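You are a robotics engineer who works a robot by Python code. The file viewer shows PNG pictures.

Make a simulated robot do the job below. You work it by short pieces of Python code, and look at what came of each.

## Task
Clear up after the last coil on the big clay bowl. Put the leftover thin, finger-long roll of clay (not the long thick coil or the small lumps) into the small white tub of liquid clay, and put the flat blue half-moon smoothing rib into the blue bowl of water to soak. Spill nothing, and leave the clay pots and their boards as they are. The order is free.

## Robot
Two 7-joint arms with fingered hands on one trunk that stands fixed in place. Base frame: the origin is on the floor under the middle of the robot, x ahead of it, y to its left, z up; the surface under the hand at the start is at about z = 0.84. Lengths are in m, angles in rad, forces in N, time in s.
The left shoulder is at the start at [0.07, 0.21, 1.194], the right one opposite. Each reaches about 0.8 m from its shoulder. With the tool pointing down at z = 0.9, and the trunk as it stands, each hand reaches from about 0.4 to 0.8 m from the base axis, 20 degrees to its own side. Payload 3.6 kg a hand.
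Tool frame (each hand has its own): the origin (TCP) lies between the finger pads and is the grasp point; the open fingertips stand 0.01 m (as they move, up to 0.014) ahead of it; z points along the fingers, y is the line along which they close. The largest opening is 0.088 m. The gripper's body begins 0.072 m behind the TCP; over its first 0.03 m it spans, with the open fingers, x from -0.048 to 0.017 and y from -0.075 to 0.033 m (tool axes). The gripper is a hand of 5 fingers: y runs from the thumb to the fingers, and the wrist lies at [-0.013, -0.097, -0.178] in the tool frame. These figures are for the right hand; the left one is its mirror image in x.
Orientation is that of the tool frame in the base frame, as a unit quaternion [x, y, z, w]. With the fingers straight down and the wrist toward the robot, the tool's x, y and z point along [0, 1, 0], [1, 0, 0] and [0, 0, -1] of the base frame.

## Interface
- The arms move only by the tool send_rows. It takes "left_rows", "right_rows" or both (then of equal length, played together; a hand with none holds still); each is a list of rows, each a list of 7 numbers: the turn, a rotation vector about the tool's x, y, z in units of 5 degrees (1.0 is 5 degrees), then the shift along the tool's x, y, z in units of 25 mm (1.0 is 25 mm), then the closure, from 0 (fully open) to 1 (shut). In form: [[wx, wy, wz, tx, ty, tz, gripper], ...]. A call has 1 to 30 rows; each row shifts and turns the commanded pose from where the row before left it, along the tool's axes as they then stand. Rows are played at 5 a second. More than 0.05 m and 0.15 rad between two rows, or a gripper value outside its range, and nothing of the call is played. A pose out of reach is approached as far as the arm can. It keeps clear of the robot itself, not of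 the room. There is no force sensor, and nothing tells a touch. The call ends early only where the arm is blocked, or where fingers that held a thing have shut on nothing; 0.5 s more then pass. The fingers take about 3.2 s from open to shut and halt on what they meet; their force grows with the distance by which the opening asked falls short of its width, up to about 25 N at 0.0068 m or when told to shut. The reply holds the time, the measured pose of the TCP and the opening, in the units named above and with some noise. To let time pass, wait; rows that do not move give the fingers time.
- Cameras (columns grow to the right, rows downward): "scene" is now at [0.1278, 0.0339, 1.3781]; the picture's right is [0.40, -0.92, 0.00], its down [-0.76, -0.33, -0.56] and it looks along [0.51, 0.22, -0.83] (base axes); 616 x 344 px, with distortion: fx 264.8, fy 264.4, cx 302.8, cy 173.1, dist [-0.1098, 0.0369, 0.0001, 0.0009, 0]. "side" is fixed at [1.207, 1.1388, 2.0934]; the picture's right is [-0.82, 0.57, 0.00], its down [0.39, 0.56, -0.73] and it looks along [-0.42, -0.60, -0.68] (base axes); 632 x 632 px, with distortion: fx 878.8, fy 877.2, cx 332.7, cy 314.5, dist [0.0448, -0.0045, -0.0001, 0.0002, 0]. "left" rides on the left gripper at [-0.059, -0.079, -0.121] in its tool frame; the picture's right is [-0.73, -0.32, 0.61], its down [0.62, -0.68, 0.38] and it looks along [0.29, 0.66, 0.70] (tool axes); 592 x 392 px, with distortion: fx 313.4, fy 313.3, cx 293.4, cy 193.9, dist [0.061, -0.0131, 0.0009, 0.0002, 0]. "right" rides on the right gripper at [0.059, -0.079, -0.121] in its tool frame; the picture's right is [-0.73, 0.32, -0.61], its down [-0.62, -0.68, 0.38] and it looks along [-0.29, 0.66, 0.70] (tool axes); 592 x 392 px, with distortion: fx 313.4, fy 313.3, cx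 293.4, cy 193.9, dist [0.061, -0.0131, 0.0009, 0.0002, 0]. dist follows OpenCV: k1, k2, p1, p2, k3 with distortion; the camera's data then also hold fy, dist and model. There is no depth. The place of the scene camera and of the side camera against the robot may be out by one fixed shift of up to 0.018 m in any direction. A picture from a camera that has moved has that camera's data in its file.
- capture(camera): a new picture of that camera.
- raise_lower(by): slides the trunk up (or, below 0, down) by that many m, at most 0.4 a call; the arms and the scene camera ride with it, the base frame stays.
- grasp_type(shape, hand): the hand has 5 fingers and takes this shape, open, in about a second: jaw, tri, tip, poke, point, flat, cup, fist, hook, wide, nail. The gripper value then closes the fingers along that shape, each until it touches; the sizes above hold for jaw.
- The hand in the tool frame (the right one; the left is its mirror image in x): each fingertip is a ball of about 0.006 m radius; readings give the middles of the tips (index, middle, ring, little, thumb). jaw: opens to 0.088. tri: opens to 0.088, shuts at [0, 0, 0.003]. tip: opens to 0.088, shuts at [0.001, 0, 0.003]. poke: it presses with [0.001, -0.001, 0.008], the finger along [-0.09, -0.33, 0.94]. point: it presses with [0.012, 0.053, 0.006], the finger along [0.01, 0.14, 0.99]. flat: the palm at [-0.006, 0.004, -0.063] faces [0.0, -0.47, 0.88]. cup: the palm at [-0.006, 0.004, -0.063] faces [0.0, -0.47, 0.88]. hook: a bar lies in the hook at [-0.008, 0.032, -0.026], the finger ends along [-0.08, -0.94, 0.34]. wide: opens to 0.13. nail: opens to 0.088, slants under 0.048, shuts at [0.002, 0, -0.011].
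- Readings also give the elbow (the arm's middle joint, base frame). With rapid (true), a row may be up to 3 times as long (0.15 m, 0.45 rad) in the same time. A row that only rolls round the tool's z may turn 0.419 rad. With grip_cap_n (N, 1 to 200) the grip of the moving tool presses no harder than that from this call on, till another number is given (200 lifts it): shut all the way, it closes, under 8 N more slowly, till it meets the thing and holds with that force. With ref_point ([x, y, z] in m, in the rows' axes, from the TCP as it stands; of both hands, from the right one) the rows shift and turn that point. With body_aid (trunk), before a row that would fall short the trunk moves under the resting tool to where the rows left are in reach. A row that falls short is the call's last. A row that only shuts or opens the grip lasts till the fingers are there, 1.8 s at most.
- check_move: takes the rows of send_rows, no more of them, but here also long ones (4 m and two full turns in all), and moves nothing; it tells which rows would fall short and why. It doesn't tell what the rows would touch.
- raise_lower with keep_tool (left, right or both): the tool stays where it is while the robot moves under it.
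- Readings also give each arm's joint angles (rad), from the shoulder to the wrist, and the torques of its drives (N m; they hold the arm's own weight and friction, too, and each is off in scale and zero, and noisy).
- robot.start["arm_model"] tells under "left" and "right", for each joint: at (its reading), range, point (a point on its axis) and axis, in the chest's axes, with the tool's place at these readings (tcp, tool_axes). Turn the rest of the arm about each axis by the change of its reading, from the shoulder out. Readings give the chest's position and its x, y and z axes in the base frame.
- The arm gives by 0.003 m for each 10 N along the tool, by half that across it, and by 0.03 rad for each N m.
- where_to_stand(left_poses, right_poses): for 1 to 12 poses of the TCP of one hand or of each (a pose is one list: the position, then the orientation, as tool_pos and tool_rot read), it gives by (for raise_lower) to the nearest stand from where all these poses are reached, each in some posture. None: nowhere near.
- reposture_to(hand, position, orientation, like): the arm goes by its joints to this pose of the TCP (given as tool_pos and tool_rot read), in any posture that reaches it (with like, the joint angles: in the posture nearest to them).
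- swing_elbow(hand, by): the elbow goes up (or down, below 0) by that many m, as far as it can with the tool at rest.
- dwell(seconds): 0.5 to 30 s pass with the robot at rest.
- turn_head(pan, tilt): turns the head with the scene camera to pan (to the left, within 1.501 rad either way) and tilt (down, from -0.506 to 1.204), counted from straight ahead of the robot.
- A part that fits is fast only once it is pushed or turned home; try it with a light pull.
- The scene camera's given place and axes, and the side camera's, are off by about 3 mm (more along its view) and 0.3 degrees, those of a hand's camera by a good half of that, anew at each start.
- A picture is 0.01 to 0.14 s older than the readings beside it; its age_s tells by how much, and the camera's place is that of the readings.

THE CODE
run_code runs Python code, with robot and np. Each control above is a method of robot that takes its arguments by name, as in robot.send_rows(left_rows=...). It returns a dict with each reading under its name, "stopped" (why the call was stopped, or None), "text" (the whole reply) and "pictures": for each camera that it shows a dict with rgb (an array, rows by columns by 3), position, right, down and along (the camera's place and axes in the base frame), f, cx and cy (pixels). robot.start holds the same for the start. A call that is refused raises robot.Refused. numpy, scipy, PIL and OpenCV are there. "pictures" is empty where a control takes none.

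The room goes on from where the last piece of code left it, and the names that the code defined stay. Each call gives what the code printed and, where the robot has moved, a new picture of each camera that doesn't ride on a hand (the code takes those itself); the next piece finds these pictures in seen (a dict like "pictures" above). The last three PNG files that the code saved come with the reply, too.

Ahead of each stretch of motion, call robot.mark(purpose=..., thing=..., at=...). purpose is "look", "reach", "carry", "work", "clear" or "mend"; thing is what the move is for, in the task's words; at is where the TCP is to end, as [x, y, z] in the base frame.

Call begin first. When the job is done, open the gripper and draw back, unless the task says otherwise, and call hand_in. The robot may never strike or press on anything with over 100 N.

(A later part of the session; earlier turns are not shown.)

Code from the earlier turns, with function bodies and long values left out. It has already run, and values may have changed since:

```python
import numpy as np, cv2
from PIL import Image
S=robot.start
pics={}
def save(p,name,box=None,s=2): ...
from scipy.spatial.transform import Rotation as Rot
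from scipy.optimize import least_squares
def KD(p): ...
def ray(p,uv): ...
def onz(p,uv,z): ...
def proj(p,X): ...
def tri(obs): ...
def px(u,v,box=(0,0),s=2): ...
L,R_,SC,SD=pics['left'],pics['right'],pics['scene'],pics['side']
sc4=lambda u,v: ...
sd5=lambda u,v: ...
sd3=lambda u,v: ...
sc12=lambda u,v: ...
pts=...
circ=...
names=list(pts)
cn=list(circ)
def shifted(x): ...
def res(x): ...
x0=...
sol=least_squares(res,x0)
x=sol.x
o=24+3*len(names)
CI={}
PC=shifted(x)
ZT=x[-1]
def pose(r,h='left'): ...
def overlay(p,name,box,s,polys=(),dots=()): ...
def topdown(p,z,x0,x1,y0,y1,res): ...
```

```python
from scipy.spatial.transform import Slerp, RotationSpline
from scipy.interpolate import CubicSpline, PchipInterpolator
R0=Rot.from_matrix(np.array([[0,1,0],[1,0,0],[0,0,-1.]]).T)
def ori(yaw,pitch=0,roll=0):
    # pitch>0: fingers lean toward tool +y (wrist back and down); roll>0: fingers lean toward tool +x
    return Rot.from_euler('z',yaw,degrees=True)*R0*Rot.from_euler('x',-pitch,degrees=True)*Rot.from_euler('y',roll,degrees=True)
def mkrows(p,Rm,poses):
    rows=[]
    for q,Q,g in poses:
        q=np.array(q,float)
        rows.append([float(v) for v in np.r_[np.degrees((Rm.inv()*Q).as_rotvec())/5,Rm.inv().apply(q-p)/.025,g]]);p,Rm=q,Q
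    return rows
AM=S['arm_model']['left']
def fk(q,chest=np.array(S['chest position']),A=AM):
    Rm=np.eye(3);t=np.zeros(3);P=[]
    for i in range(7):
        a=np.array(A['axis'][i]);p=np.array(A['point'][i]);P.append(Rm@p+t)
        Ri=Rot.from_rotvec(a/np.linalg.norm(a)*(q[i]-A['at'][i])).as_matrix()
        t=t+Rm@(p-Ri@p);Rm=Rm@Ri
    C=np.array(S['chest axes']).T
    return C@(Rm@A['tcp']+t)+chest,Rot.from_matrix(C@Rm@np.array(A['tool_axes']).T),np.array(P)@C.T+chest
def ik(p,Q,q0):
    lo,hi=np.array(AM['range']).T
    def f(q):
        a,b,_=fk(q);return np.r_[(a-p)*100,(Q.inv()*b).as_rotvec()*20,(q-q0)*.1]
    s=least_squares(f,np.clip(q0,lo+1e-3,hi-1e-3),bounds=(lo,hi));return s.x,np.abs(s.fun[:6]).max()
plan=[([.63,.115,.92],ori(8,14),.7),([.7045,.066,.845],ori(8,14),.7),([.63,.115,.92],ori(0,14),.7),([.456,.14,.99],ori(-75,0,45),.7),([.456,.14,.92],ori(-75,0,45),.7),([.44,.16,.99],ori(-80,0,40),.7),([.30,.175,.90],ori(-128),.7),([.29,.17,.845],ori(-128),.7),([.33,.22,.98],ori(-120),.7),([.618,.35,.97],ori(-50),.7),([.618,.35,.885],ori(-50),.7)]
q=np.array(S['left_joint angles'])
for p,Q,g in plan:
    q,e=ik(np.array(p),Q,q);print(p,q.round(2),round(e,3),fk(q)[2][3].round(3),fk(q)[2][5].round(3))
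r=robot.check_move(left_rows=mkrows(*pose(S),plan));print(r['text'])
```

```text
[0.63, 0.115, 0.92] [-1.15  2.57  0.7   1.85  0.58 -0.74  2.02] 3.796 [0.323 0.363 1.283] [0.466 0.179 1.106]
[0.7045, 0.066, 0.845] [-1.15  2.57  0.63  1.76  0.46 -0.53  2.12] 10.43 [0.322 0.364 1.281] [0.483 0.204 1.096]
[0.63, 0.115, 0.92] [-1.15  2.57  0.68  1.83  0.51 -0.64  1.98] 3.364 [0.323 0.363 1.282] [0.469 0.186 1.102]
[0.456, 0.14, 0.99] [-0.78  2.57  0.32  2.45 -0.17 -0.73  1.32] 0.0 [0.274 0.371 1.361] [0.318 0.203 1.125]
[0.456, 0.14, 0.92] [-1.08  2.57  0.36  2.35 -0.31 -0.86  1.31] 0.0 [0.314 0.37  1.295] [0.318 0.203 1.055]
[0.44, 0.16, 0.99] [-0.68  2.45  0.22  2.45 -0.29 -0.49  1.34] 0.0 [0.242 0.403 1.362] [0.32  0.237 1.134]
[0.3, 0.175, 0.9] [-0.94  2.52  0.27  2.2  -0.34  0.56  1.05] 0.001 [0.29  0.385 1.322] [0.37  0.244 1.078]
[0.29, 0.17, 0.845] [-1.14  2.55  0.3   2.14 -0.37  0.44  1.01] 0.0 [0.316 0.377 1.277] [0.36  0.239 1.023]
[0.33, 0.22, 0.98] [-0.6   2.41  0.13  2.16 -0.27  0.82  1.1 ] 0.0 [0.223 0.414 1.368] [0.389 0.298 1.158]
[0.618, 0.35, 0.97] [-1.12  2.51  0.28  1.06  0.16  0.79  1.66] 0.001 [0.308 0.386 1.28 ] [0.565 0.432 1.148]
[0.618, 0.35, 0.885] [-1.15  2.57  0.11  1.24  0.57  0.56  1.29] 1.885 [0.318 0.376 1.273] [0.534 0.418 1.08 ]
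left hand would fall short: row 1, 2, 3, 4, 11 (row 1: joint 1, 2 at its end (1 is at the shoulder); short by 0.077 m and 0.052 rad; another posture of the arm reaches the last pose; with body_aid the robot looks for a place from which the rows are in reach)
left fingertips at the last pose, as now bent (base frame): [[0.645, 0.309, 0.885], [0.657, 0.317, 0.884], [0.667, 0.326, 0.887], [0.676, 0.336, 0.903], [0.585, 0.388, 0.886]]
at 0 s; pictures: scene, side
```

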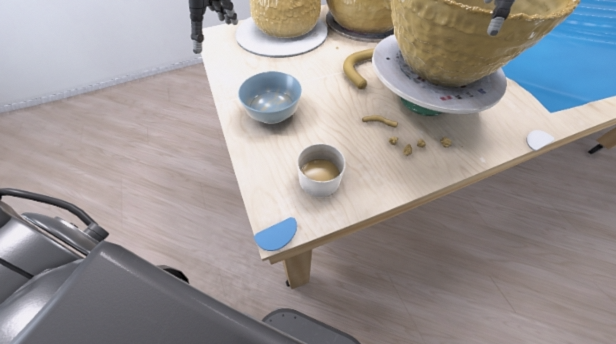

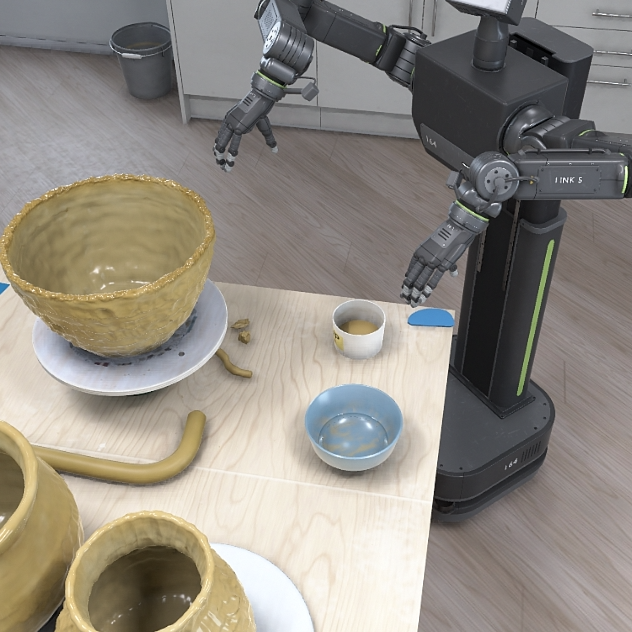

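```python
def ik(p,Q,q0,A=AM,chest=np.array(S['chest position']),w=.1):
    lo,hi=np.array(A['range']).T
    def f(q):
        a,b,_=fk(q,chest,A);return np.r_[(a-p)*100,(Q.inv()*b).as_rotvec()*20,(q-q0)*w]
    s=least_squares(f,np.clip(q0,lo+1e-3,hi-1e-3),bounds=(lo,hi));return s.x,np.abs(s.fun[:6]).max()
qs=np.array(S['left_joint angles'])
rng=np.random.default_rng(0);lo,hi=np.array(AM['range']).T
sols=[]
for i in range(40):
    q,e=ik(np.array(plan[0][0]),plan[0][1],rng.uniform(lo,hi))
    if e<.05:sols.append(q)
sols.sort(key=lambda q:np.linalg.norm(q-qs))
for q in sols[:25]: print(q.round(2),fk(q)[2][3].round(3),np.linalg.norm(q-qs).round(2))
q=sols[0]
for s in np.linspace(0,1,11):
    a,b,P=fk(qs+(q-qs)*s);print(round(s,1),a.round(3),b.as_matrix()[:,2].round(2),P[3].round(3))
for p,Q,g in plan:
    q,e=ik(np.array(p),Q,q);print(p,q.round(2),round(e,3),fk(q)[2][3].round(3),fk(q)[2][5].round(3))
AR=S['arm_model']['right'];q=np.array(S['right_joint angles'])
planR=[([.63,.09,.92],ori(0,18),.7),([.7045,.066,.845],ori(0,18),.7),([.63,.1,.92],ori(0,18),.7),([.456,.14,.99],ori(60,0,-45),.7),([.456,.14,.92],ori(60,0,-45),.7)]
for p,Q,g in planR:
    q,e=ik(np.array(p),Q,q,AR);print(p,q.round(2),round(e,3),fk(q,A=AR)[2][3].round(3),fk(q,A=AR)[2][5].round(3))
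print(robot.check_move(right_rows=mkrows(*pose(S,'right'),planR))['text'])
```

```text
[ 0.92  0.48 -1.06  1.63  0.21 -1.32  1.12] [0.304 0.33  1.034] 2.75
[ 0.96  0.49 -1.12  1.63  0.24 -1.32  1.16] [0.308 0.334 1.042] 2.77
[ 1.16  0.55 -1.4   1.63  0.36 -1.26  1.35] [0.325 0.348 1.088] 2.96
[ 0.48 -0.14 -0.18  1.63 -0.32 -1.28  0.3 ] [0.236 0.163 0.94 ] 3.01
[ 0.48 -0.2  -0.13  1.63 -0.36 -1.26  0.25] [0.233 0.148 0.941] 3.07
[ 1.33  0.56 -1.64  1.63  0.45 -1.2   1.5 ] [0.337 0.349 1.128] 3.18
[ 0.47 -0.36  0.03  1.63 -0.46 -1.19  0.08] [0.225 0.104 0.951] 3.25
[ 0.47 -0.4   0.07  1.63 -0.48 -1.17  0.04] [0.224 0.094 0.955] 3.29
[ 0.47 -0.4   0.07  1.63 -0.48 -1.17  0.04] [0.223 0.094 0.955] 3.29
[ 1.46  0.54 -1.82  1.63  0.51 -1.14  1.61] [0.345 0.345 1.157] 3.37
[ 1.83  0.35 -2.36  1.63  0.67 -0.92  2.  ] [0.36  0.297 1.25 ] 4.05
[ 1.91  0.25 -2.51  1.63  0.71 -0.83  2.14] [0.361 0.271 1.274] 4.27
[ 0.49 -0.09 -0.23  1.63  2.85  1.29 -2.79] [0.239 0.176 0.94 ] 4.91
[ 1.48  0.54 -1.85  1.63 -2.62  1.13 -1.51] [0.346 0.344 1.162] 6.08
[ 1.35  0.56 -1.66  1.63 -2.69  1.19 -1.63] [0.338 0.349 1.13 ] 6.09
[ 1.67  0.46 -2.12  1.63 -2.54  1.03 -1.33] [0.355 0.326 1.208] 6.1
[ 1.02  0.52 -1.21  1.63 -2.86  1.3  -1.92] [0.314 0.34  1.057] 6.18
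[ 1.94  0.21 -2.57  1.63 -2.43  0.8  -0.96] [0.361 0.261 1.281] 6.18
0.0 [0.464 0.345 1.151] [ 0.  0. -1.] [0.108 0.494 1.311]
0.1 [0.471 0.393 1.125] [ 0.04 -0.04 -1.  ] [0.098 0.51  1.268]
0.2 [0.478 0.425 1.088] [ 0.05 -0.09 -0.99] [0.096 0.517 1.222]
0.3 [0.488 0.439 1.044] [ 0.06 -0.12 -0.99] [0.103 0.518 1.177]
0.4 [0.502 0.433 0.999] [ 0.05 -0.15 -0.99] [0.118 0.51  1.134]
0.5 [0.521 0.409 0.958] [ 0.04 -0.16 -0.99] [0.142 0.495 1.097]
0.6 [0.544 0.369 0.925] [ 0.04 -0.16 -0.99] [0.171 0.473 1.066]
0.7 [0.569 0.316 0.903] [ 0.04 -0.13 -0.99] [0.204 0.444 1.044]
0.8 [0.593 0.254 0.895] [ 0.07 -0.09 -0.99] [0.239 0.41  1.031]
0.9 [0.614 0.186 0.901] [ 0.14 -0.03 -0.99] [0.273 0.372 1.028]
1.0 [0.63  0.115 0.92 ] [ 0.24  0.03 -0.97] [0.304 0.33  1.034]
[0.63, 0.115, 0.92] [ 0.92  0.48 -1.06  1.63  0.21 -1.32  1.12] 0.0 [0.304 0.33  1.034] [0.493 0.108 1.069]
[0.7045, 0.066, 0.845] [ 0.99  0.14 -1.13  0.96  0.13 -0.97  1.13] 0.001 [0.333 0.23  1.035] [0.567 0.059 0.994]
[0.63, 0.115, 0.92] [ 0.94  0.54 -1.09  1.65  0.31 -1.2   1.03] 0.0 [0.301 0.347 1.042] [0.493 0.128 1.069]
[0.456, 0.14, 0.99] [ 1.1   1.13 -1.36  2.45  0.51 -0.93 -0.02] 0.001 [0.213 0.476 1.128] [0.318 0.203 1.125]
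[0.456, 0.14, 0.92] [ 0.92  1.09 -1.41  2.35  0.25 -0.82  0.04] 0.0 [0.205 0.47  1.096] [0.318 0.203 1.055]
[0.44, 0.16, 0.99] [ 1.13  1.26 -1.35  2.45  0.78 -0.78 -0.22] 0.001 [0.182 0.495 1.148] [0.32  0.237 1.134]
[0.3, 0.175, 0.9] [ 0.99  1.15 -1.33  2.2   1.84 -1.27 -1.32] 0.001 [0.2   0.479 1.116] [0.37  0.244 1.078]
[0.29, 0.17, 0.845] [ 0.89  1.1  -1.4   2.14  1.72 -1.17 -1.37] 0.0 [0.199 0.473 1.095] [0.36  0.239 1.023]
[0.33, 0.22, 0.98] [ 1.12  1.28 -1.19  2.16  2.05 -1.39 -1.29] 0.0 [0.176 0.498 1.155] [0.389 0.298 1.158]
[0.618, 0.35, 0.97] [ 1.3   0.92 -1.23  1.07  1.84 -1.14 -0.86] 0.001 [0.273 0.438 1.147] [0.565 0.432 1.148]
[0.618, 0.35, 0.885] [ 1.15  0.85 -1.23  0.95  1.87 -1.01 -1.  ] 0.0 [0.277 0.424 1.112] [0.565 0.432 1.063]
[0.63, 0.09, 0.92] [ 1.53 -0.04 -1.99  1.24 -2.53  1.1  -1.39] 0.001 [ 0.374 -0.17   1.171] [0.483 0.077 1.059]
[0.7045, 0.066, 0.845] [ 1.29 -0.23 -2.02  0.53 -2.5   0.69 -1.62] 0.002 [ 0.347 -0.114  1.1  ] [0.557 0.053 0.984]
[0.63, 0.1, 0.92] [ 1.52 -0.07 -1.97  1.2  -2.53  1.11 -1.4 ] 0.001 [ 0.373 -0.161  1.167] [0.483 0.087 1.059]
[0.456, 0.14, 0.99] [ 1.96 -0.2  -2.08  1.85 -2.37  1.23 -2.05] 0.0 [ 0.348 -0.122  1.292] [0.306 0.115 1.125]
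[0.456, 0.14, 0.92] [ 1.8  -0.27 -2.2   1.77 -2.51  1.23 -1.96] 0.0 [ 0.355 -0.104  1.243] [0.306 0.115 1.055]
every row is in reach
right fingertips at the last pose, as now bent (base frame): [[0.478, 0.181, 0.916], [0.488, 0.177, 0.925], [0.495, 0.173, 0.937], [0.492, 0.173, 0.957], [0.431, 0.094, 0.92]]
at 0 s; pictures: scene, side
```

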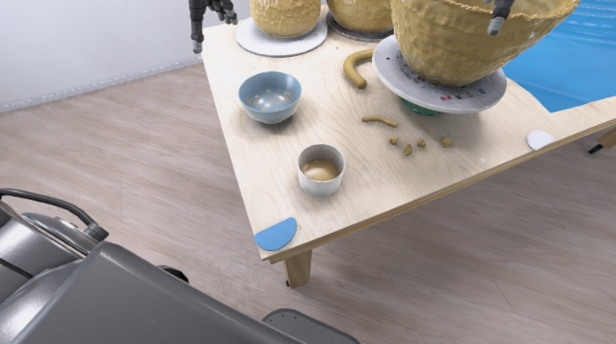

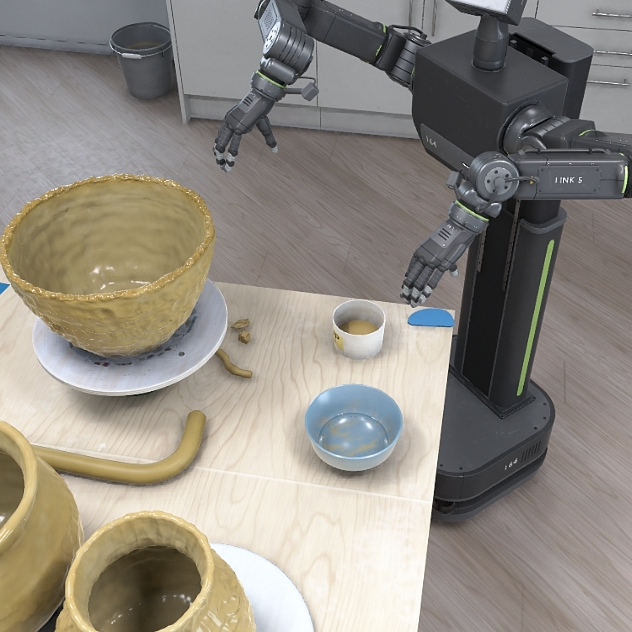

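```python
for pt,Q in [([.57,.17,1.03],ori(-5,20)),([.56,.18,1.03],ori(0,24)),([.58,.16,1.02],ori(0,18))]:
    q,e=ik(np.array(pt),Q,np.array([1.25,.8,-1.4,1.9,.6,-1.2,1.2]));print(q.round(2),e,fk(q)[2][3])
    for s in np.linspace(0,1,7):
        a,b,P=fk(qs+(q-qs)*s);print('  ',round(s,1),a.round(3),b.as_matrix()[:,2].round(2),P[3].round(3))
# small pot's board
for q in [(143,150),(200,210),(320,226),(450,195),(510,125)]: print(onz(PC['scene'],sc4(*q),ZT+.008))
```

```text
[ 1.3   0.95 -1.35  2.08  0.54 -1.17  1.19] 0.0001011907740262732 [0.2659 0.4441 1.1459]
   0.0 [0.464 0.345 1.151] [ 0.  0. -1.] [0.108 0.494 1.311]
   0.2 [0.464 0.391 1.117] [ 0.05 -0.05 -1.  ] [0.09  0.512 1.261]
   0.3 [0.474 0.399 1.074] [ 0.08 -0.1  -0.99] [0.094 0.518 1.209]
   0.5 [0.496 0.37  1.037] [ 0.11 -0.13 -0.98] [0.12  0.514 1.165]
   0.7 [0.525 0.314 1.017] [ 0.15 -0.14 -0.98] [0.163 0.499 1.137]
   0.8 [0.552 0.243 1.016] [ 0.22 -0.1  -0.97] [0.215 0.475 1.13 ]
   1.0 [0.57 0.17 1.03] [ 0.34 -0.03 -0.94] [0.266 0.444 1.146]
[ 1.26  0.97 -1.35  2.16  0.39 -1.25  1.31] 0.0002593338103460344 [0.2584 0.4488 1.1396]
   0.0 [0.464 0.345 1.151] [ 0.  0. -1.] [0.108 0.494 1.311]
   0.2 [0.462 0.392 1.113] [ 0.04 -0.03 -1.  ] [0.09  0.512 1.262]
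   0.3 [0.469 0.402 1.069] [ 0.07 -0.06 -1.  ] [0.093 0.518 1.211]
   0.5 [0.489 0.376 1.032] [ 0.11 -0.08 -0.99] [0.118 0.515 1.167]
   0.7 [0.516 0.323 1.012] [ 0.17 -0.07 -0.98] [0.158 0.501 1.137]
   0.8 [0.542 0.254 1.013] [ 0.27 -0.04 -0.96] [0.208 0.479 1.127]
   1.0 [0.56 0.18 1.03] [ 0.41  0.   -0.91] [0.258 0.449 1.14 ]
[ 1.3   0.86 -1.36  2.02  0.52 -1.27  1.25] 9.22864789710932e-05 [0.2855 0.4248 1.1408]
   0.0 [0.464 0.345 1.151] [ 0.  0. -1.] [0.108 0.494 1.311]
   0.2 [0.463 0.395 1.113] [ 0.04 -0.06 -1.  ] [0.09  0.513 1.257]
   0.3 [0.474 0.403 1.065] [ 0.06 -0.12 -0.99] [0.097 0.518 1.201]
   0.5 [0.498 0.371 1.024] [ 0.08 -0.16 -0.98] [0.128 0.511 1.154]
   0.7 [0.529 0.311 1.002] [ 0.11 -0.15 -0.98] [0.176 0.492 1.125]
   0.8 [0.559 0.236 1.002] [ 0.18 -0.09 -0.98] [0.232 0.463 1.12 ]
   1.0 [0.58 0.16 1.02] [ 0.31 -0.   -0.95] [0.285 0.425 1.141]
[0.9146 0.6608 0.8521]
[0.845  0.5567 0.8521]
[0.8624 0.447  0.8521]
[0.9519 0.3626 0.8521]
[1.0908 0.357  0.8521]
at 0 s; pictures: none, as the robot has not moved
```

```python
def show(r):
    print('stopped',r['stopped'])
    for k in ['time_s','left_tool_pos','left_tool_rot','left_width','left_fingertips','left_joint angles','left_joint torques','left_elbow','chest position']: print(k,r[k])
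robot.mark(purpose='reach',thing='thin finger-long roll of clay',at=[.7045,.066,.847])
r=robot.grasp_type(shape='nail',hand='left');show(r)
r=robot.reposture_to(hand='left',position=[.57,.17,1.03],orientation=[float(v) for v in ori(-5,20).as_quat()],like=[1.3,.95,-1.35,2.08,.54,-1.17,1.19]);show(r)
def cap(c):
    r=robot.capture(camera=c);return r['pictures'][c],r
L1,r1=cap('left');save(L1,'a.png',None,2)
```

```text
stopped None
time_s 0.9
left_tool_pos [0.4667, 0.3448, 1.1482]
left_tool_rot [0.707, 0.707, -0.002, 0.0]
left_width 0.088
left_fingertips [[-0.0009, 0.0493, 0.0022], [0.0085, -0.0029, -0.0359], [0.0204, -0.0069, -0.0417], [0.0314, -0.0073, -0.0468], [-0.0001, -0.0502, 0.0009]]
left_joint angles [-0.103, 1.941, 0.34, 2.063, 1.614, -1.059, 0.679]
left_joint torques [5.54, 6.83, 8.04, -1.92, -0.15, 0.54, 0.06]
left_elbow [0.1107, 0.4936, 1.3109]
chest position [0.0024, 0.0025, 1.1942]
stopped None
time_s 4.1
left_tool_pos [0.5714, 0.1712, 1.0289]
left_tool_rot [0.724, 0.667, 0.117, 0.129]
left_width 0.088
left_fingertips [[0.0001, 0.0485, 0.0019], [0.0073, -0.0032, -0.039], [0.0205, -0.0065, -0.0464], [0.03, -0.0068, -0.0526], [-0.0001, -0.0502, 0.0009]]
left_joint angles [1.25, 0.949, -1.29, 2.101, 0.527, -1.192, 1.168]
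left_joint torques [9.22, 1.75, 9.06, 2.08, -0.39, 0.31, 0.12]
left_elbow [0.2633, 0.4433, 1.1365]
chest position [0.0039, 0.0006, 1.1929]
at 4 s; pictures: scene, side, a.png
```

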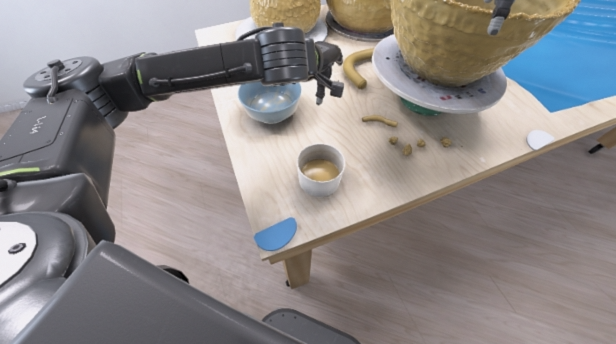

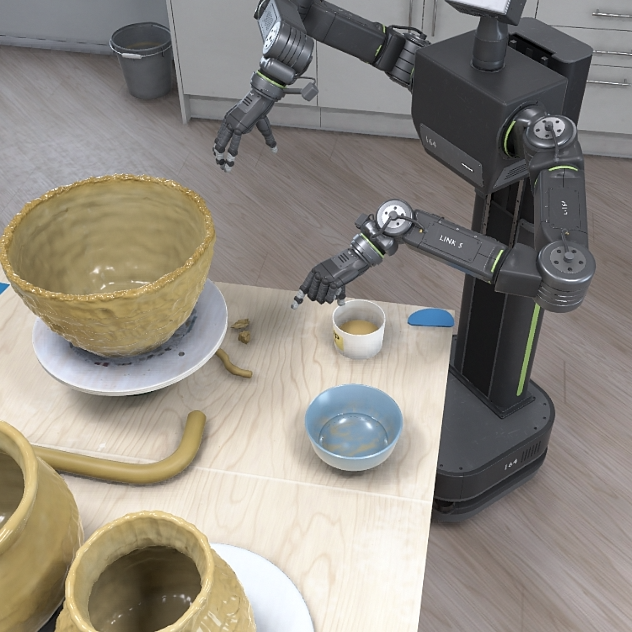

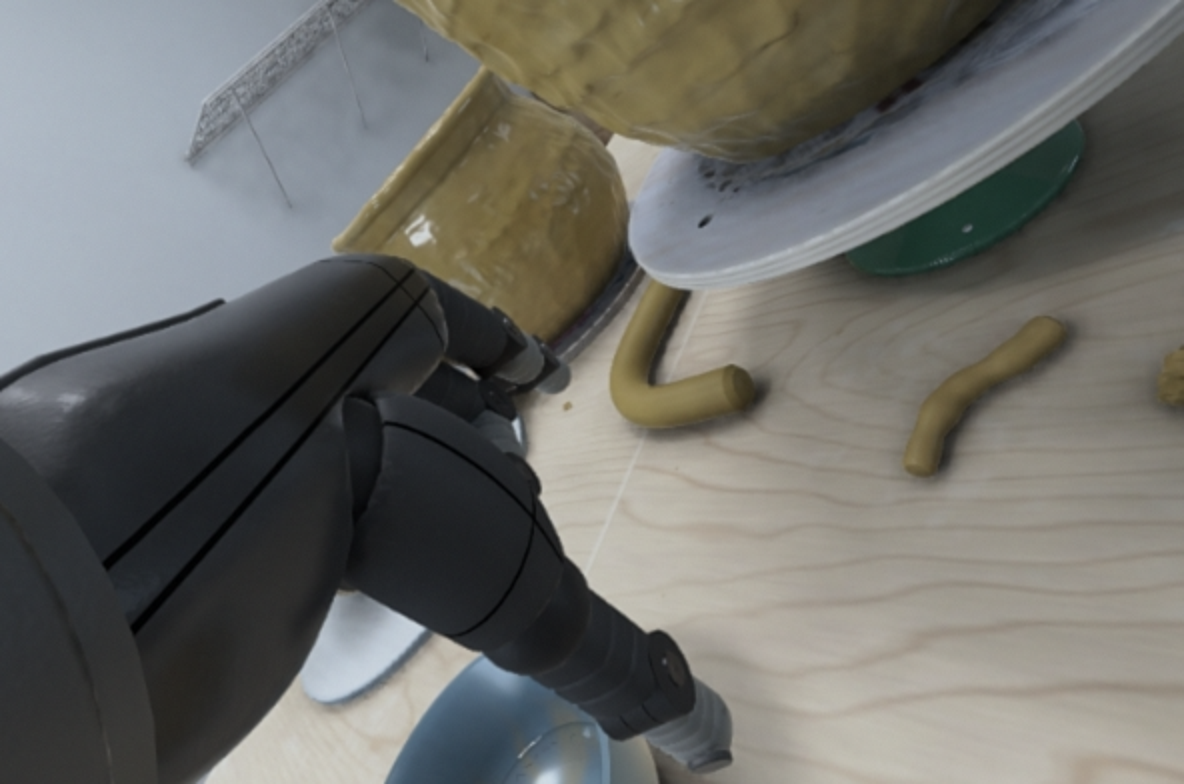

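```python
def now(): return robot.capture(camera='left')
def path(p0,Q0,g0,wps,ease=True):
    # wps: (pos, rot, grip, nrows); one smooth curve through all of them
    T=np.r_[0,np.cumsum([w[3] for w in wps])].astype(float)
    P=np.array([p0]+[w[0] for w in wps],float);G=[g0]+[w[2] for w in wps]
    if ease:
        Te=np.r_[-1,T,T[-1]+1];fp=PchipInterpolator(Te,np.vstack([P[0],P,P[-1]]));fs=PchipInterpolator(Te,np.r_[0,T,T[-1]])
    else: fp=PchipInterpolator(T,P);fs=lambda t:t
    sl=Slerp(T,Rot.concatenate([Q0]+[w[1] for w in wps]))
    return [(fp(t),sl(float(np.clip(fs(t),0,T[-1]))),float(np.interp(t,T,G))) for t in range(1,int(T[-1])+1)]
grip=0.
def go(wps,check=False,ease=True,g0=None,**kw):
    global grip,last
    p,Q=pose(now());ps=path(p,Q,grip if g0 is None else g0,wps,ease);rows=mkrows(p,Q,ps)
    t=robot.check_move(left_rows=rows)['text']
    if check or 'every row is in reach' not in t: print(t);return ps
    last=robot.send_rows(left_rows=rows,**kw);grip=wps[-1][2];show(last)
    print('err',pose(last)[0]-wps[-1][0],np.degrees((wps[-1][1].inv()*pose(last)[1]).as_rotvec()))
    return last
r=go([([.65,.092,.885],ori(6,15),.66,12)])
L2,r2=cap('left');save(L2,'a.png',None,2)
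SD2,_=cap('side');save(SD2,'b.png',(170,220,390,420),5)
R2,_=cap('right');save(R2,'c.png',(0,80,260,392),3.5)
```

```text
Traceback (most recent call last):
  File "code9", line 21, in <module>
    r=go([([.65,.092,.885],ori(6,15),.66,12)])
  File "code9", line 15, in go
    p,Q=pose(now());ps=path(p,Q,grip if g0 is None else g0,wps,ease);rows=mkrows(p,Q,ps)
        ~~~~^^^^^^^
  File "code4", line 2, in pose
    def pose(r,h='left'): return np.array(r[h+'_tool_pos']),Rot.from_quat(r[h+'_tool_rot'])
                                          ~^^^^^^^^^^^^^^^
KeyError: 'left_tool_pos'
at 4 s; pictures: none, as the robot has not moved
```

```python
print(r1.keys()); last=r; print(last['left_tool_pos'],last['left_tool_rot'])
print(robot.check_move(left_rows=[[0,0,0,0,0,0,0]]).keys())
def now(): return last
r=go([([.65,.092,.885],ori(6,15),.66,12)])
L2,r2=cap('left');save(L2,'a.png',None,2)
SD2,_=cap('side');save(SD2,'b.png',(170,220,390,420),5)
R2,_=cap('right');save(R2,'c.png',(0,80,260,392),3.5)
```

```text
dict_keys(['stopped', 'text', 'taken', 'pictures'])
[0.5714, 0.1712, 1.0289] [0.724, 0.667, 0.117, 0.129]
dict_keys(['stopped', 'text', 'every row is in reach', 'left fingertips at the last pose, as now bent (base frame)', 'pictures'])
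stopped None
time_s 7.1
left_tool_pos [0.649, 0.0917, 0.8861]
left_tool_rot [0.665, 0.735, 0.096, 0.088]
left_width 0.0292
left_fingertips [[-0.0014, 0.0199, -0.0115], [0.0072, -0.0024, -0.0404], [0.0204, -0.0064, -0.0464], [0.0311, -0.0068, -0.0517], [-0.0009, -0.0213, -0.0121]]
left_joint angles [1.091, 0.459, -1.382, 1.492, 0.272, -1.166, 1.328]
left_joint torques [12.39, 0.43, 8.26, 3.61, -0.39, 0.28, 0.1]
left_elbow [0.3299, 0.3196, 1.0654]
chest position [0.0044, -0.0015, 1.1949]
err [-0.001  -0.0003  0.0011] [ 0.0303 -0.1675  0.2532]
at 7 s; pictures: scene, side, a.png, b.png, c.png
```

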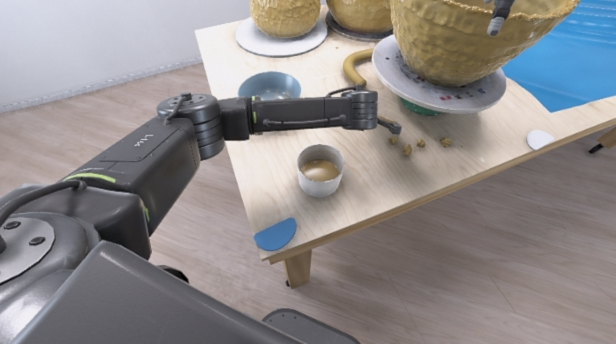

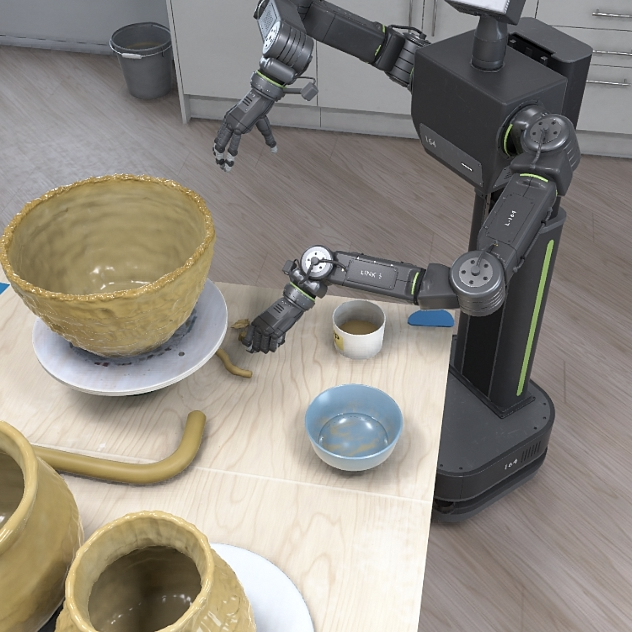

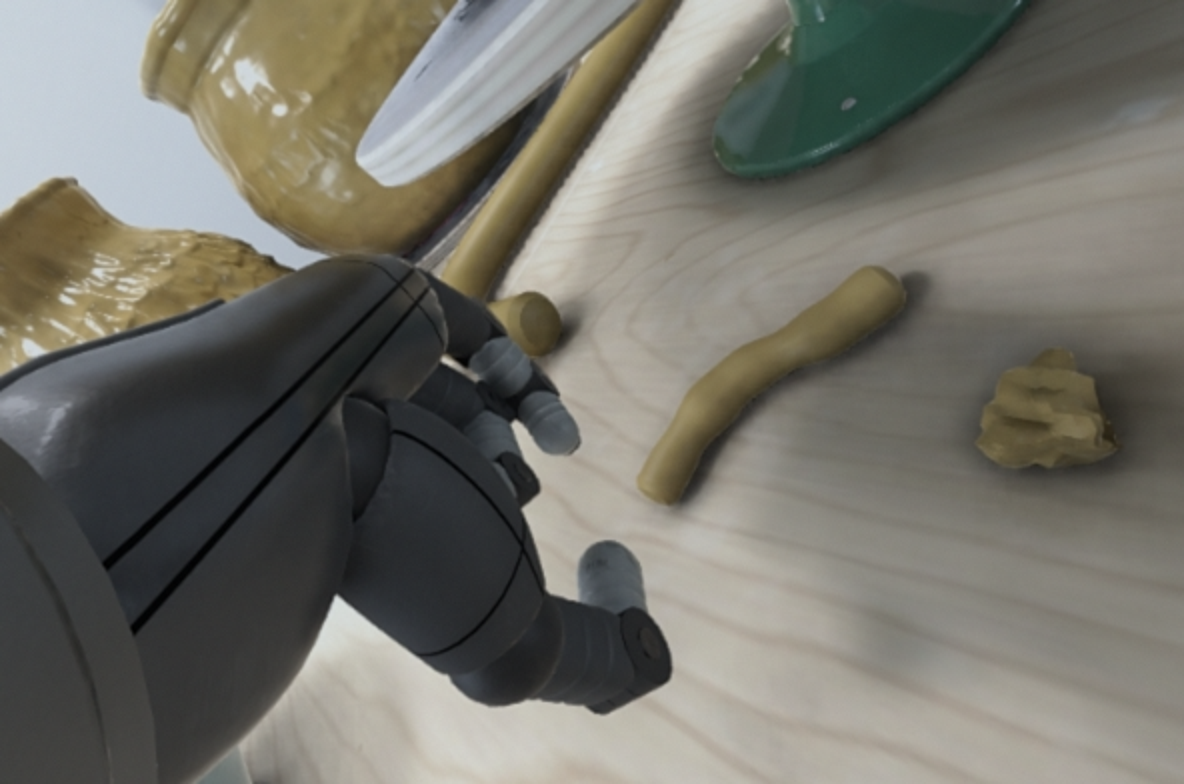

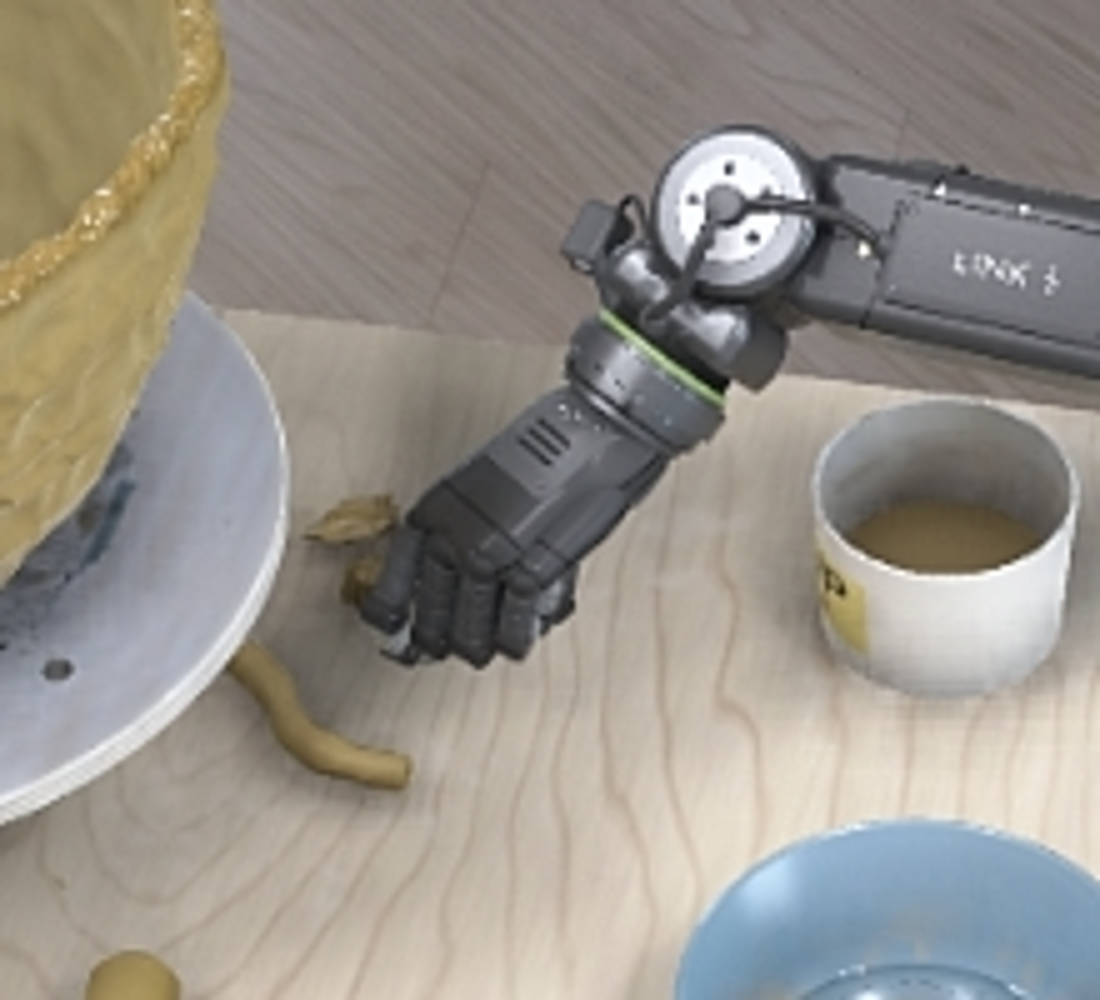

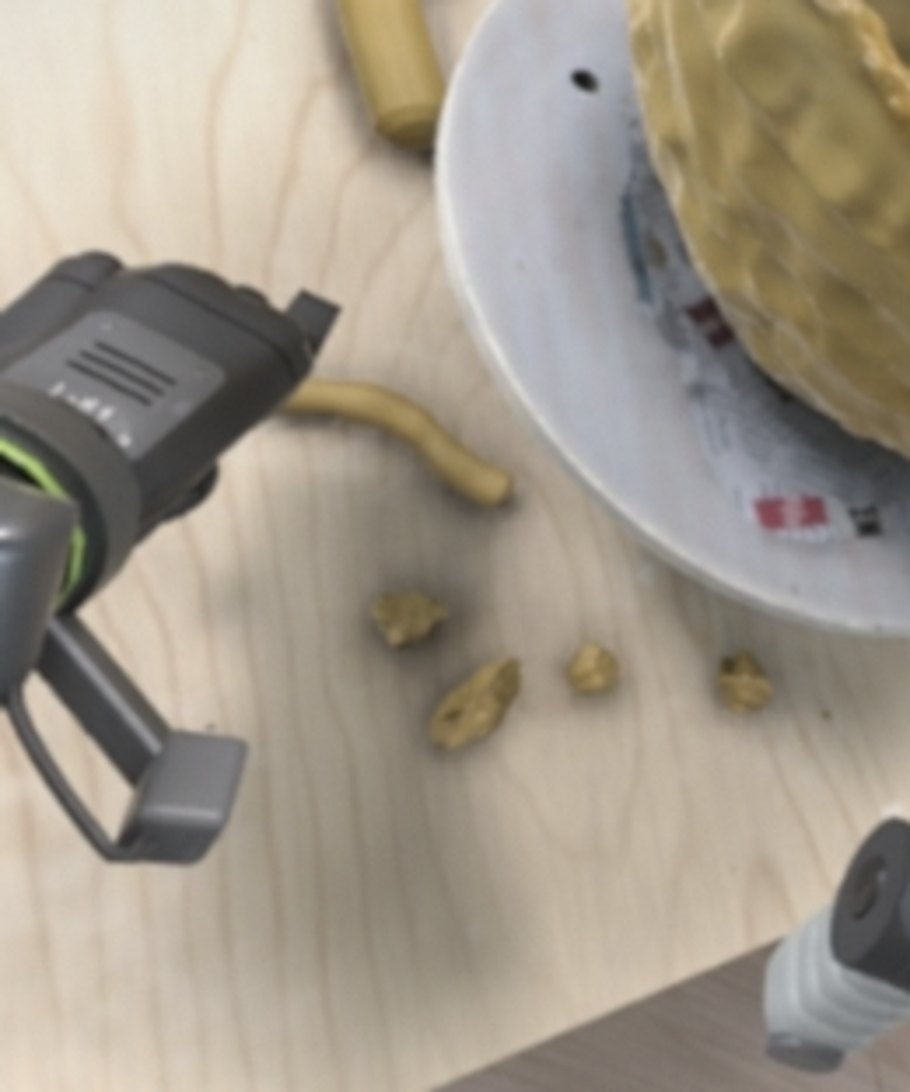

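```python
t,Q=pose(last);tool=lambda X:Q.inv().apply(np.array(X)-t)
def ontoolx(p,uv,x):
    o,d=ray(p,uv);o=tool(o);d=Q.inv().apply(d);return o+d*(x-o[0])/d[0]
print('thumb tip',ontoolx(L2,px(608,570),-.001),'IP',ontoolx(L2,px(622,650),-.001),ontoolx(L2,px(650,638),-.009),'idx',ontoolx(L2,px(558,433),-.001))
sdb=lambda u,v:px(u,v,(170,220),5);rb=lambda u,v:px(u,v,(0,80),3.5)
for n,a,b in [('vent',(541,441),(120,371)),('text',(577,418),(92,413)),('knuckle line idx',(440,483),(268,322)),('knuckle line ring',(516,560),(128,282)),('pip',(366,603),(320,303))]:
    X,e=tri([(PC['side'],sdb(*a)),(PC['right'],rb(*b))]);print(n,tool(X),e)
for n,a,b,c,d in [('endA',(1029,156),(921,462),(660,487),(153,387)),('endB',(1142,39),(1046,332),(878,289),(286,440)),('lump',None,None,(1043,412),(236,515)),('spot',None,(967,229),(848,104),None)]:
    print(n,tri([(p,px(*u)) for p,u in zip([L,L1,L2,R_],[a,b,c,d]) if u]))
print('dot',tri([(L,px(637,157)),(L1,px(568,406)),(R_,px(231,25))]))
th=np.linspace(0,2*np.pi,200)
def circle(C,z=None,r=None):
    r=C[3] if r is None else r
    return np.c_[C[0]+r*np.cos(th),C[1]+r*np.sin(th),np.full(200,C[2] if z is None else z)]
def vis(p,X):
    d=X-p['position'];d/=np.linalg.norm(d,axis=1)[:,None];return X[d@p['along']>.6]
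overlay(L2,'a.png',(100,0,500,392),2.5,[(vis(L2,circle(CI['board'],z)),c) for z,c in [(.9687,(255,0,0)),(.955,(0,255,0))]],[(t+Q.apply(last['left_fingertips']),(255,255,0))])
Image.fromarray(np.vstack([topdown(p,ZT+.0065,.66,.73,-.01,.125,.0002) for p in [L1,L2,R_]])).save('b.png')
# table height from the wood grain
def plain(p,z,x0,x1,y0,y1,res=.001):
    X,Y=np.meshgrid(np.arange(x1,x0,-res),np.arange(y1,y0,-res),indexing='ij')
    uv=proj(p,np.c_[X.ravel(),Y.ravel(),np.full(X.size,z)]).reshape(*X.shape,2).astype(np.float32)
    g=np.log(cv2.remap(p['rgb'].astype(np.float32).mean(2),uv[...,0],uv[...,1],cv2.INTER_CUBIC)+1)
    return cv2.GaussianBlur(g,(0,0),1)-cv2.GaussianBlur(g,(0,0),4)
for a,b in [(L,L1),(L,L2),(L1,L2),(R_,L2)]:
    zs=np.arange(.834,.854,.001);c=[np.corrcoef(plain(a,z,.62,.67,.04,.11).ravel(),plain(b,z,.62,.67,.04,.11).ravel())[0,1] for z in zs];print(zs[np.argmax(c)],max(c))
```

```text
thumb tip [-0.001  -0.0238 -0.0155] IP [-0.001  -0.041  -0.0216] [-0.009  -0.0436 -0.0255] idx [-0.001   0.015  -0.0134]
vent [ 0.0126 -0.008  -0.1082] [array([0.9, 0.1]), array([ 2.4, -0.4])]
text [ 0.011  -0.0222 -0.1138] [array([-0.4, -0. ]), array([-1. ,  0.2])]
knuckle line idx [-0.0017  0.0248 -0.0894] [array([0.9, 0.2]), array([ 2. , -0.3])]
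knuckle line ring [ 0.0345  0.0166 -0.076 ] [array([-0.1, -0. ]), array([-0.1,  0. ])]
pip [-0.0021  0.0484 -0.041 ] [array([1.6, 0.4]), array([ 3. , -0.4])]
endA (array([0.6821, 0.0978, 0.8484]), [array([ 1.6, -0.2]), array([-2.1,  1.9]), array([-0.2, -1.7]), array([0.9, 0.3])])
endB (array([0.7018, 0.0113, 0.848 ]), [array([-1.,  1.]), array([-1.1, -0.4]), array([ 1.8, -2.7]), array([-0.8,  0.7])])
lump (array([0.6407, 0.0042, 0.8458]), [array([ 4.1, -1. ]), array([-0.6, -0.8])])
spot (array([ 0.7955, -0.0221,  0.852 ]), [array([-0.2,  0.9]), array([ 0.3, -1.5])])
dot (array([1.0114, 0.289 , 0.8422]), [array([0.3, 0.2]), array([-0.5,  0.1]), array([0.5, 0.3])])
code11:24: RuntimeWarning: invalid value encountered in log
  g=np.log(cv2.remap(p['rgb'].astype(np.float32).mean(2),uv[...,0],uv[...,1],cv2.INTER_CUBIC)+1)
0.834 nan
0.834 nan
0.843 0.6297540359402312
0.834 0.5589937680965065
at 7 s; pictures: a.png, b.png
```

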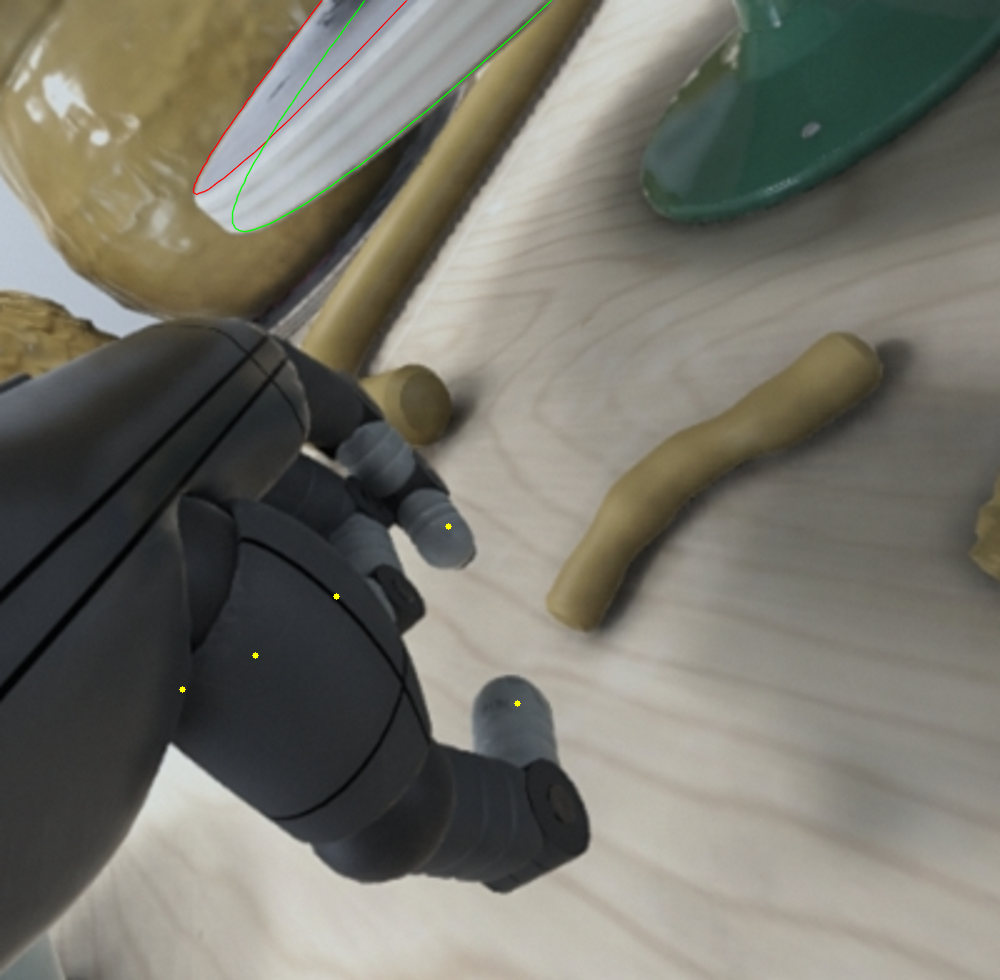

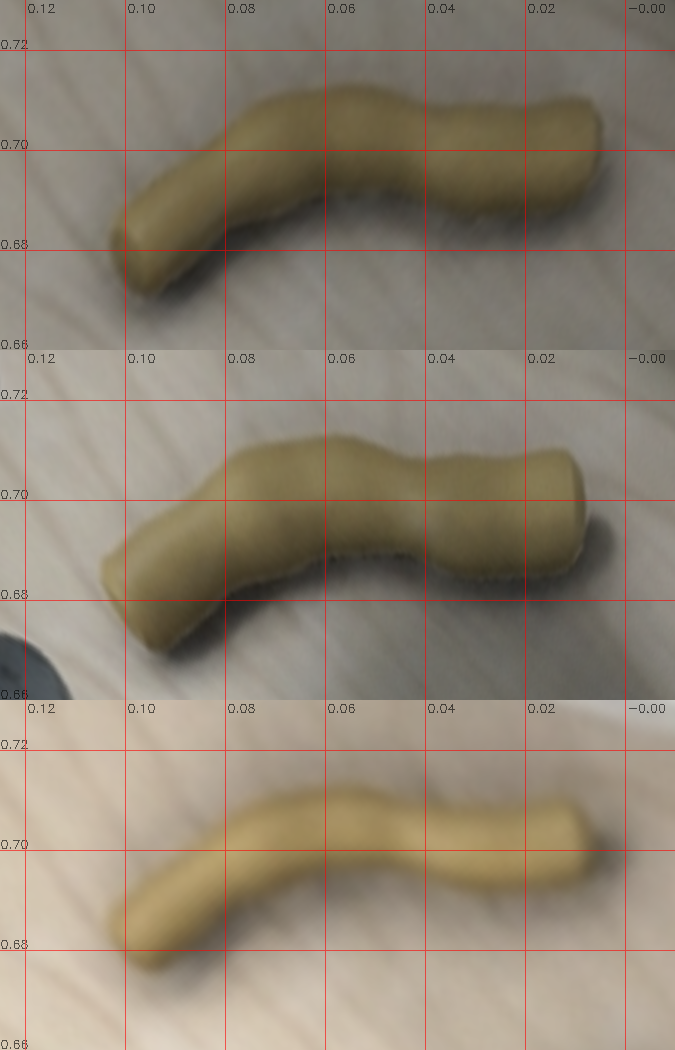

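```python
ZT=.842
TIP=np.array([-.001,-.0005,-.012])
def at(mid,Q): return np.array(mid,float)-Q.apply(TIP)
prof=np.array([[.05,-.04],[.036,-.072],[.026,-.089],[-.008,-.108],[-.03,-.12]])
pp=np.vstack([np.linspace(prof[i],prof[i+1],8) for i in range(4)])
HB=np.array([[x,y,z] for x in np.linspace(-.017,.04,8) for y,z in pp])
ax=np.array([0,.605,.796]);u=np.array([0,.796,-.605]);W=np.array([.013,-.097,-.178])
HB=np.vstack([HB]+[W+ax*s+.036*(np.cos(a)*u+np.sin(a)*np.array([1,0,0])) for s in [.04,.06,.085] for a in th[::8]]+[np.array([-.063,-.088,-.13])+.02*v/np.linalg.norm(v) for v in rng.normal(size=(60,3))])
def dboard(p,Q):
    X=p+Q.apply(HB);rr=np.linalg.norm(X[:,:2]-CI['board'][:2],axis=1)-.176;zz=np.abs(X[:,2]-.962)-.007
    return np.min(np.hypot(np.maximum(rr,0),np.maximum(zz,0)))
rollc=np.array([[.682,.099],[.692,.088],[.699,.078],[.7035,.066],[.7048,.058],[.7025,.044],[.7005,.03],[.701,.009]])
rollc=np.vstack([np.linspace(rollc[i],rollc[i+1],6) for i in range(7)]);rollc=np.c_[rollc,np.full(len(rollc),.8485)]
Qg=ori(12,6)
wps=[(at([.686,.089,.875],ori(10,9)),ori(10,9),.66,4),(at([.7025,.068,.851],Qg),Qg,.66,5)]
ps=go(wps,check=True)
for p,Q,g in ps:
    F=p+Q.apply(np.array(last['left_fingertips'])[[0,4]])
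    print(p,round(dboard(p,Q),4),[round(np.linalg.norm(rollc-f,axis=1).min()-.0128,4) for f in F],F[:,2])
```

```text
every row is in reach
left fingertips at the last pose, as now bent (base frame): [[0.722, 0.071, 0.852], [0.695, 0.074, 0.878], [0.688, 0.087, 0.885], [0.684, 0.096, 0.89], [0.682, 0.063, 0.849]]
[0.6542 0.0916 0.8835] 0.0254 [np.float64(0.04), np.float64(0.054)] [0.8996 0.89  ]
[0.6661 0.0913 0.8773] 0.0195 [np.float64(0.0318), np.float64(0.0414)] [0.8929 0.8844]
[0.6793 0.0909 0.8698] 0.0124 [np.float64(0.024), np.float64(0.0279)] [0.8848 0.8777]
[0.6882 0.0904 0.8632] 0.0081 [np.float64(0.0195), np.float64(0.0187)] [0.8777 0.8718]
[0.6929 0.0878 0.8574] 0.0067 [np.float64(0.0156), np.float64(0.0135)] [0.8716 0.8663]
[0.6973 0.0826 0.851 ] 0.0085 [np.float64(0.0114), np.float64(0.01)] [0.865  0.8602]
[0.7008 0.0765 0.8451] 0.0096 [np.float64(0.0089), np.float64(0.0086)] [0.8589 0.8546]
[0.7031 0.0714 0.8408] 0.0105 [np.float64(0.0078), np.float64(0.0081)] [0.8544 0.8505]
[0.704  0.0693 0.8391] 0.0106 [np.float64(0.0075), np.float64(0.0079)] [0.8526 0.8489]
at 7 s; pictures: scene, side
```

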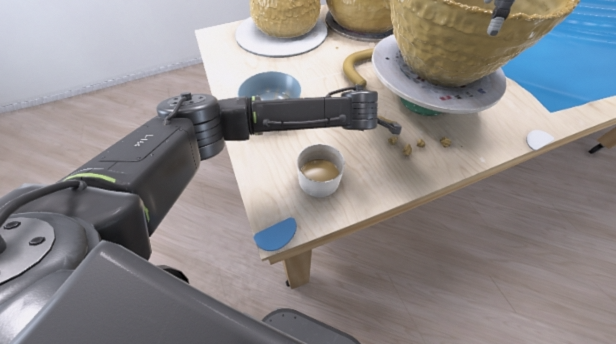

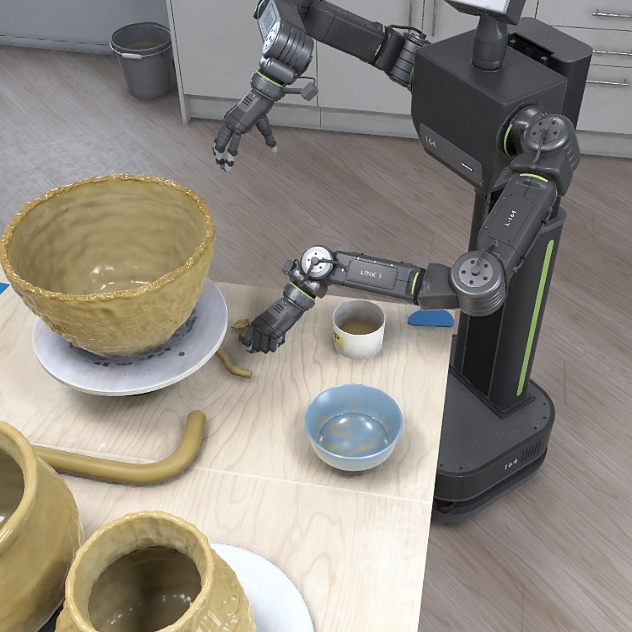

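```python
Qg=ori(12,6.5)
wps=[(at([.682,.089,.866],ori(10,10)),ori(10,10),.66,5),(at([.7028,.068,.8502],Qg),Qg,.66,5)]
ps=go(wps,check=True)
cl=[(dboard(p,Q),min(np.linalg.norm(rollc-f,axis=1).min()-.0128 for f in p+Q.apply(np.array(last['left_fingertips'])[[0,4]]))) for p,Q,g in ps]
print(np.array(cl).T)
if np.min(cl,0)[0]>.009 and np.min(cl,0)[1]>.005:
    r=go(wps)
    L3,_=cap('left');save(L3,'a.png',None,2)
    SD3,_=cap('side');save(SD3,'b.png',(170,220,390,420),5)
    R3,_=cap('right');save(R3,'c.png',(0,80,260,392),3.5)
```

```text
every row is in reach
left fingertips at the last pose, as now bent (base frame): [[0.722, 0.072, 0.851], [0.695, 0.074, 0.877], [0.688, 0.087, 0.884], [0.685, 0.096, 0.889], [0.682, 0.063, 0.848]]
[[0.0272 0.025  0.0218 0.0187 0.0158 0.0147 0.0144 0.0132 0.0123 0.0116]
 [0.0406 0.0325 0.0228 0.0146 0.0103 0.0082 0.0065 0.0067 0.0073 0.0076]]
stopped None
time_s 9.5
left_tool_pos [0.7025, 0.0678, 0.8378]
left_tool_rot [0.629, 0.775, 0.046, 0.035]
left_width 0.0301
left_fingertips [[-0.0004, 0.0204, -0.0103], [0.007, -0.0033, -0.0393], [0.0216, -0.0063, -0.0454], [0.0311, -0.0073, -0.051], [-0.0016, -0.0214, -0.011]]
left_joint angles [1.136, 0.134, -1.368, 0.86, 0.436, -1.009, 1.199]
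left_joint torques [14.44, -0.83, 5.68, 3.0, -0.31, 0.4, 0.12]
left_elbow [0.3495, 0.223, 1.0668]
chest position [0.0045, -0.0004, 1.1931]
err [-0.0019 -0.0016 -0.0005] [-0.1255  0.1929  0.1374]
at 9 s; pictures: scene, side, a.png, b.png, c.png
```

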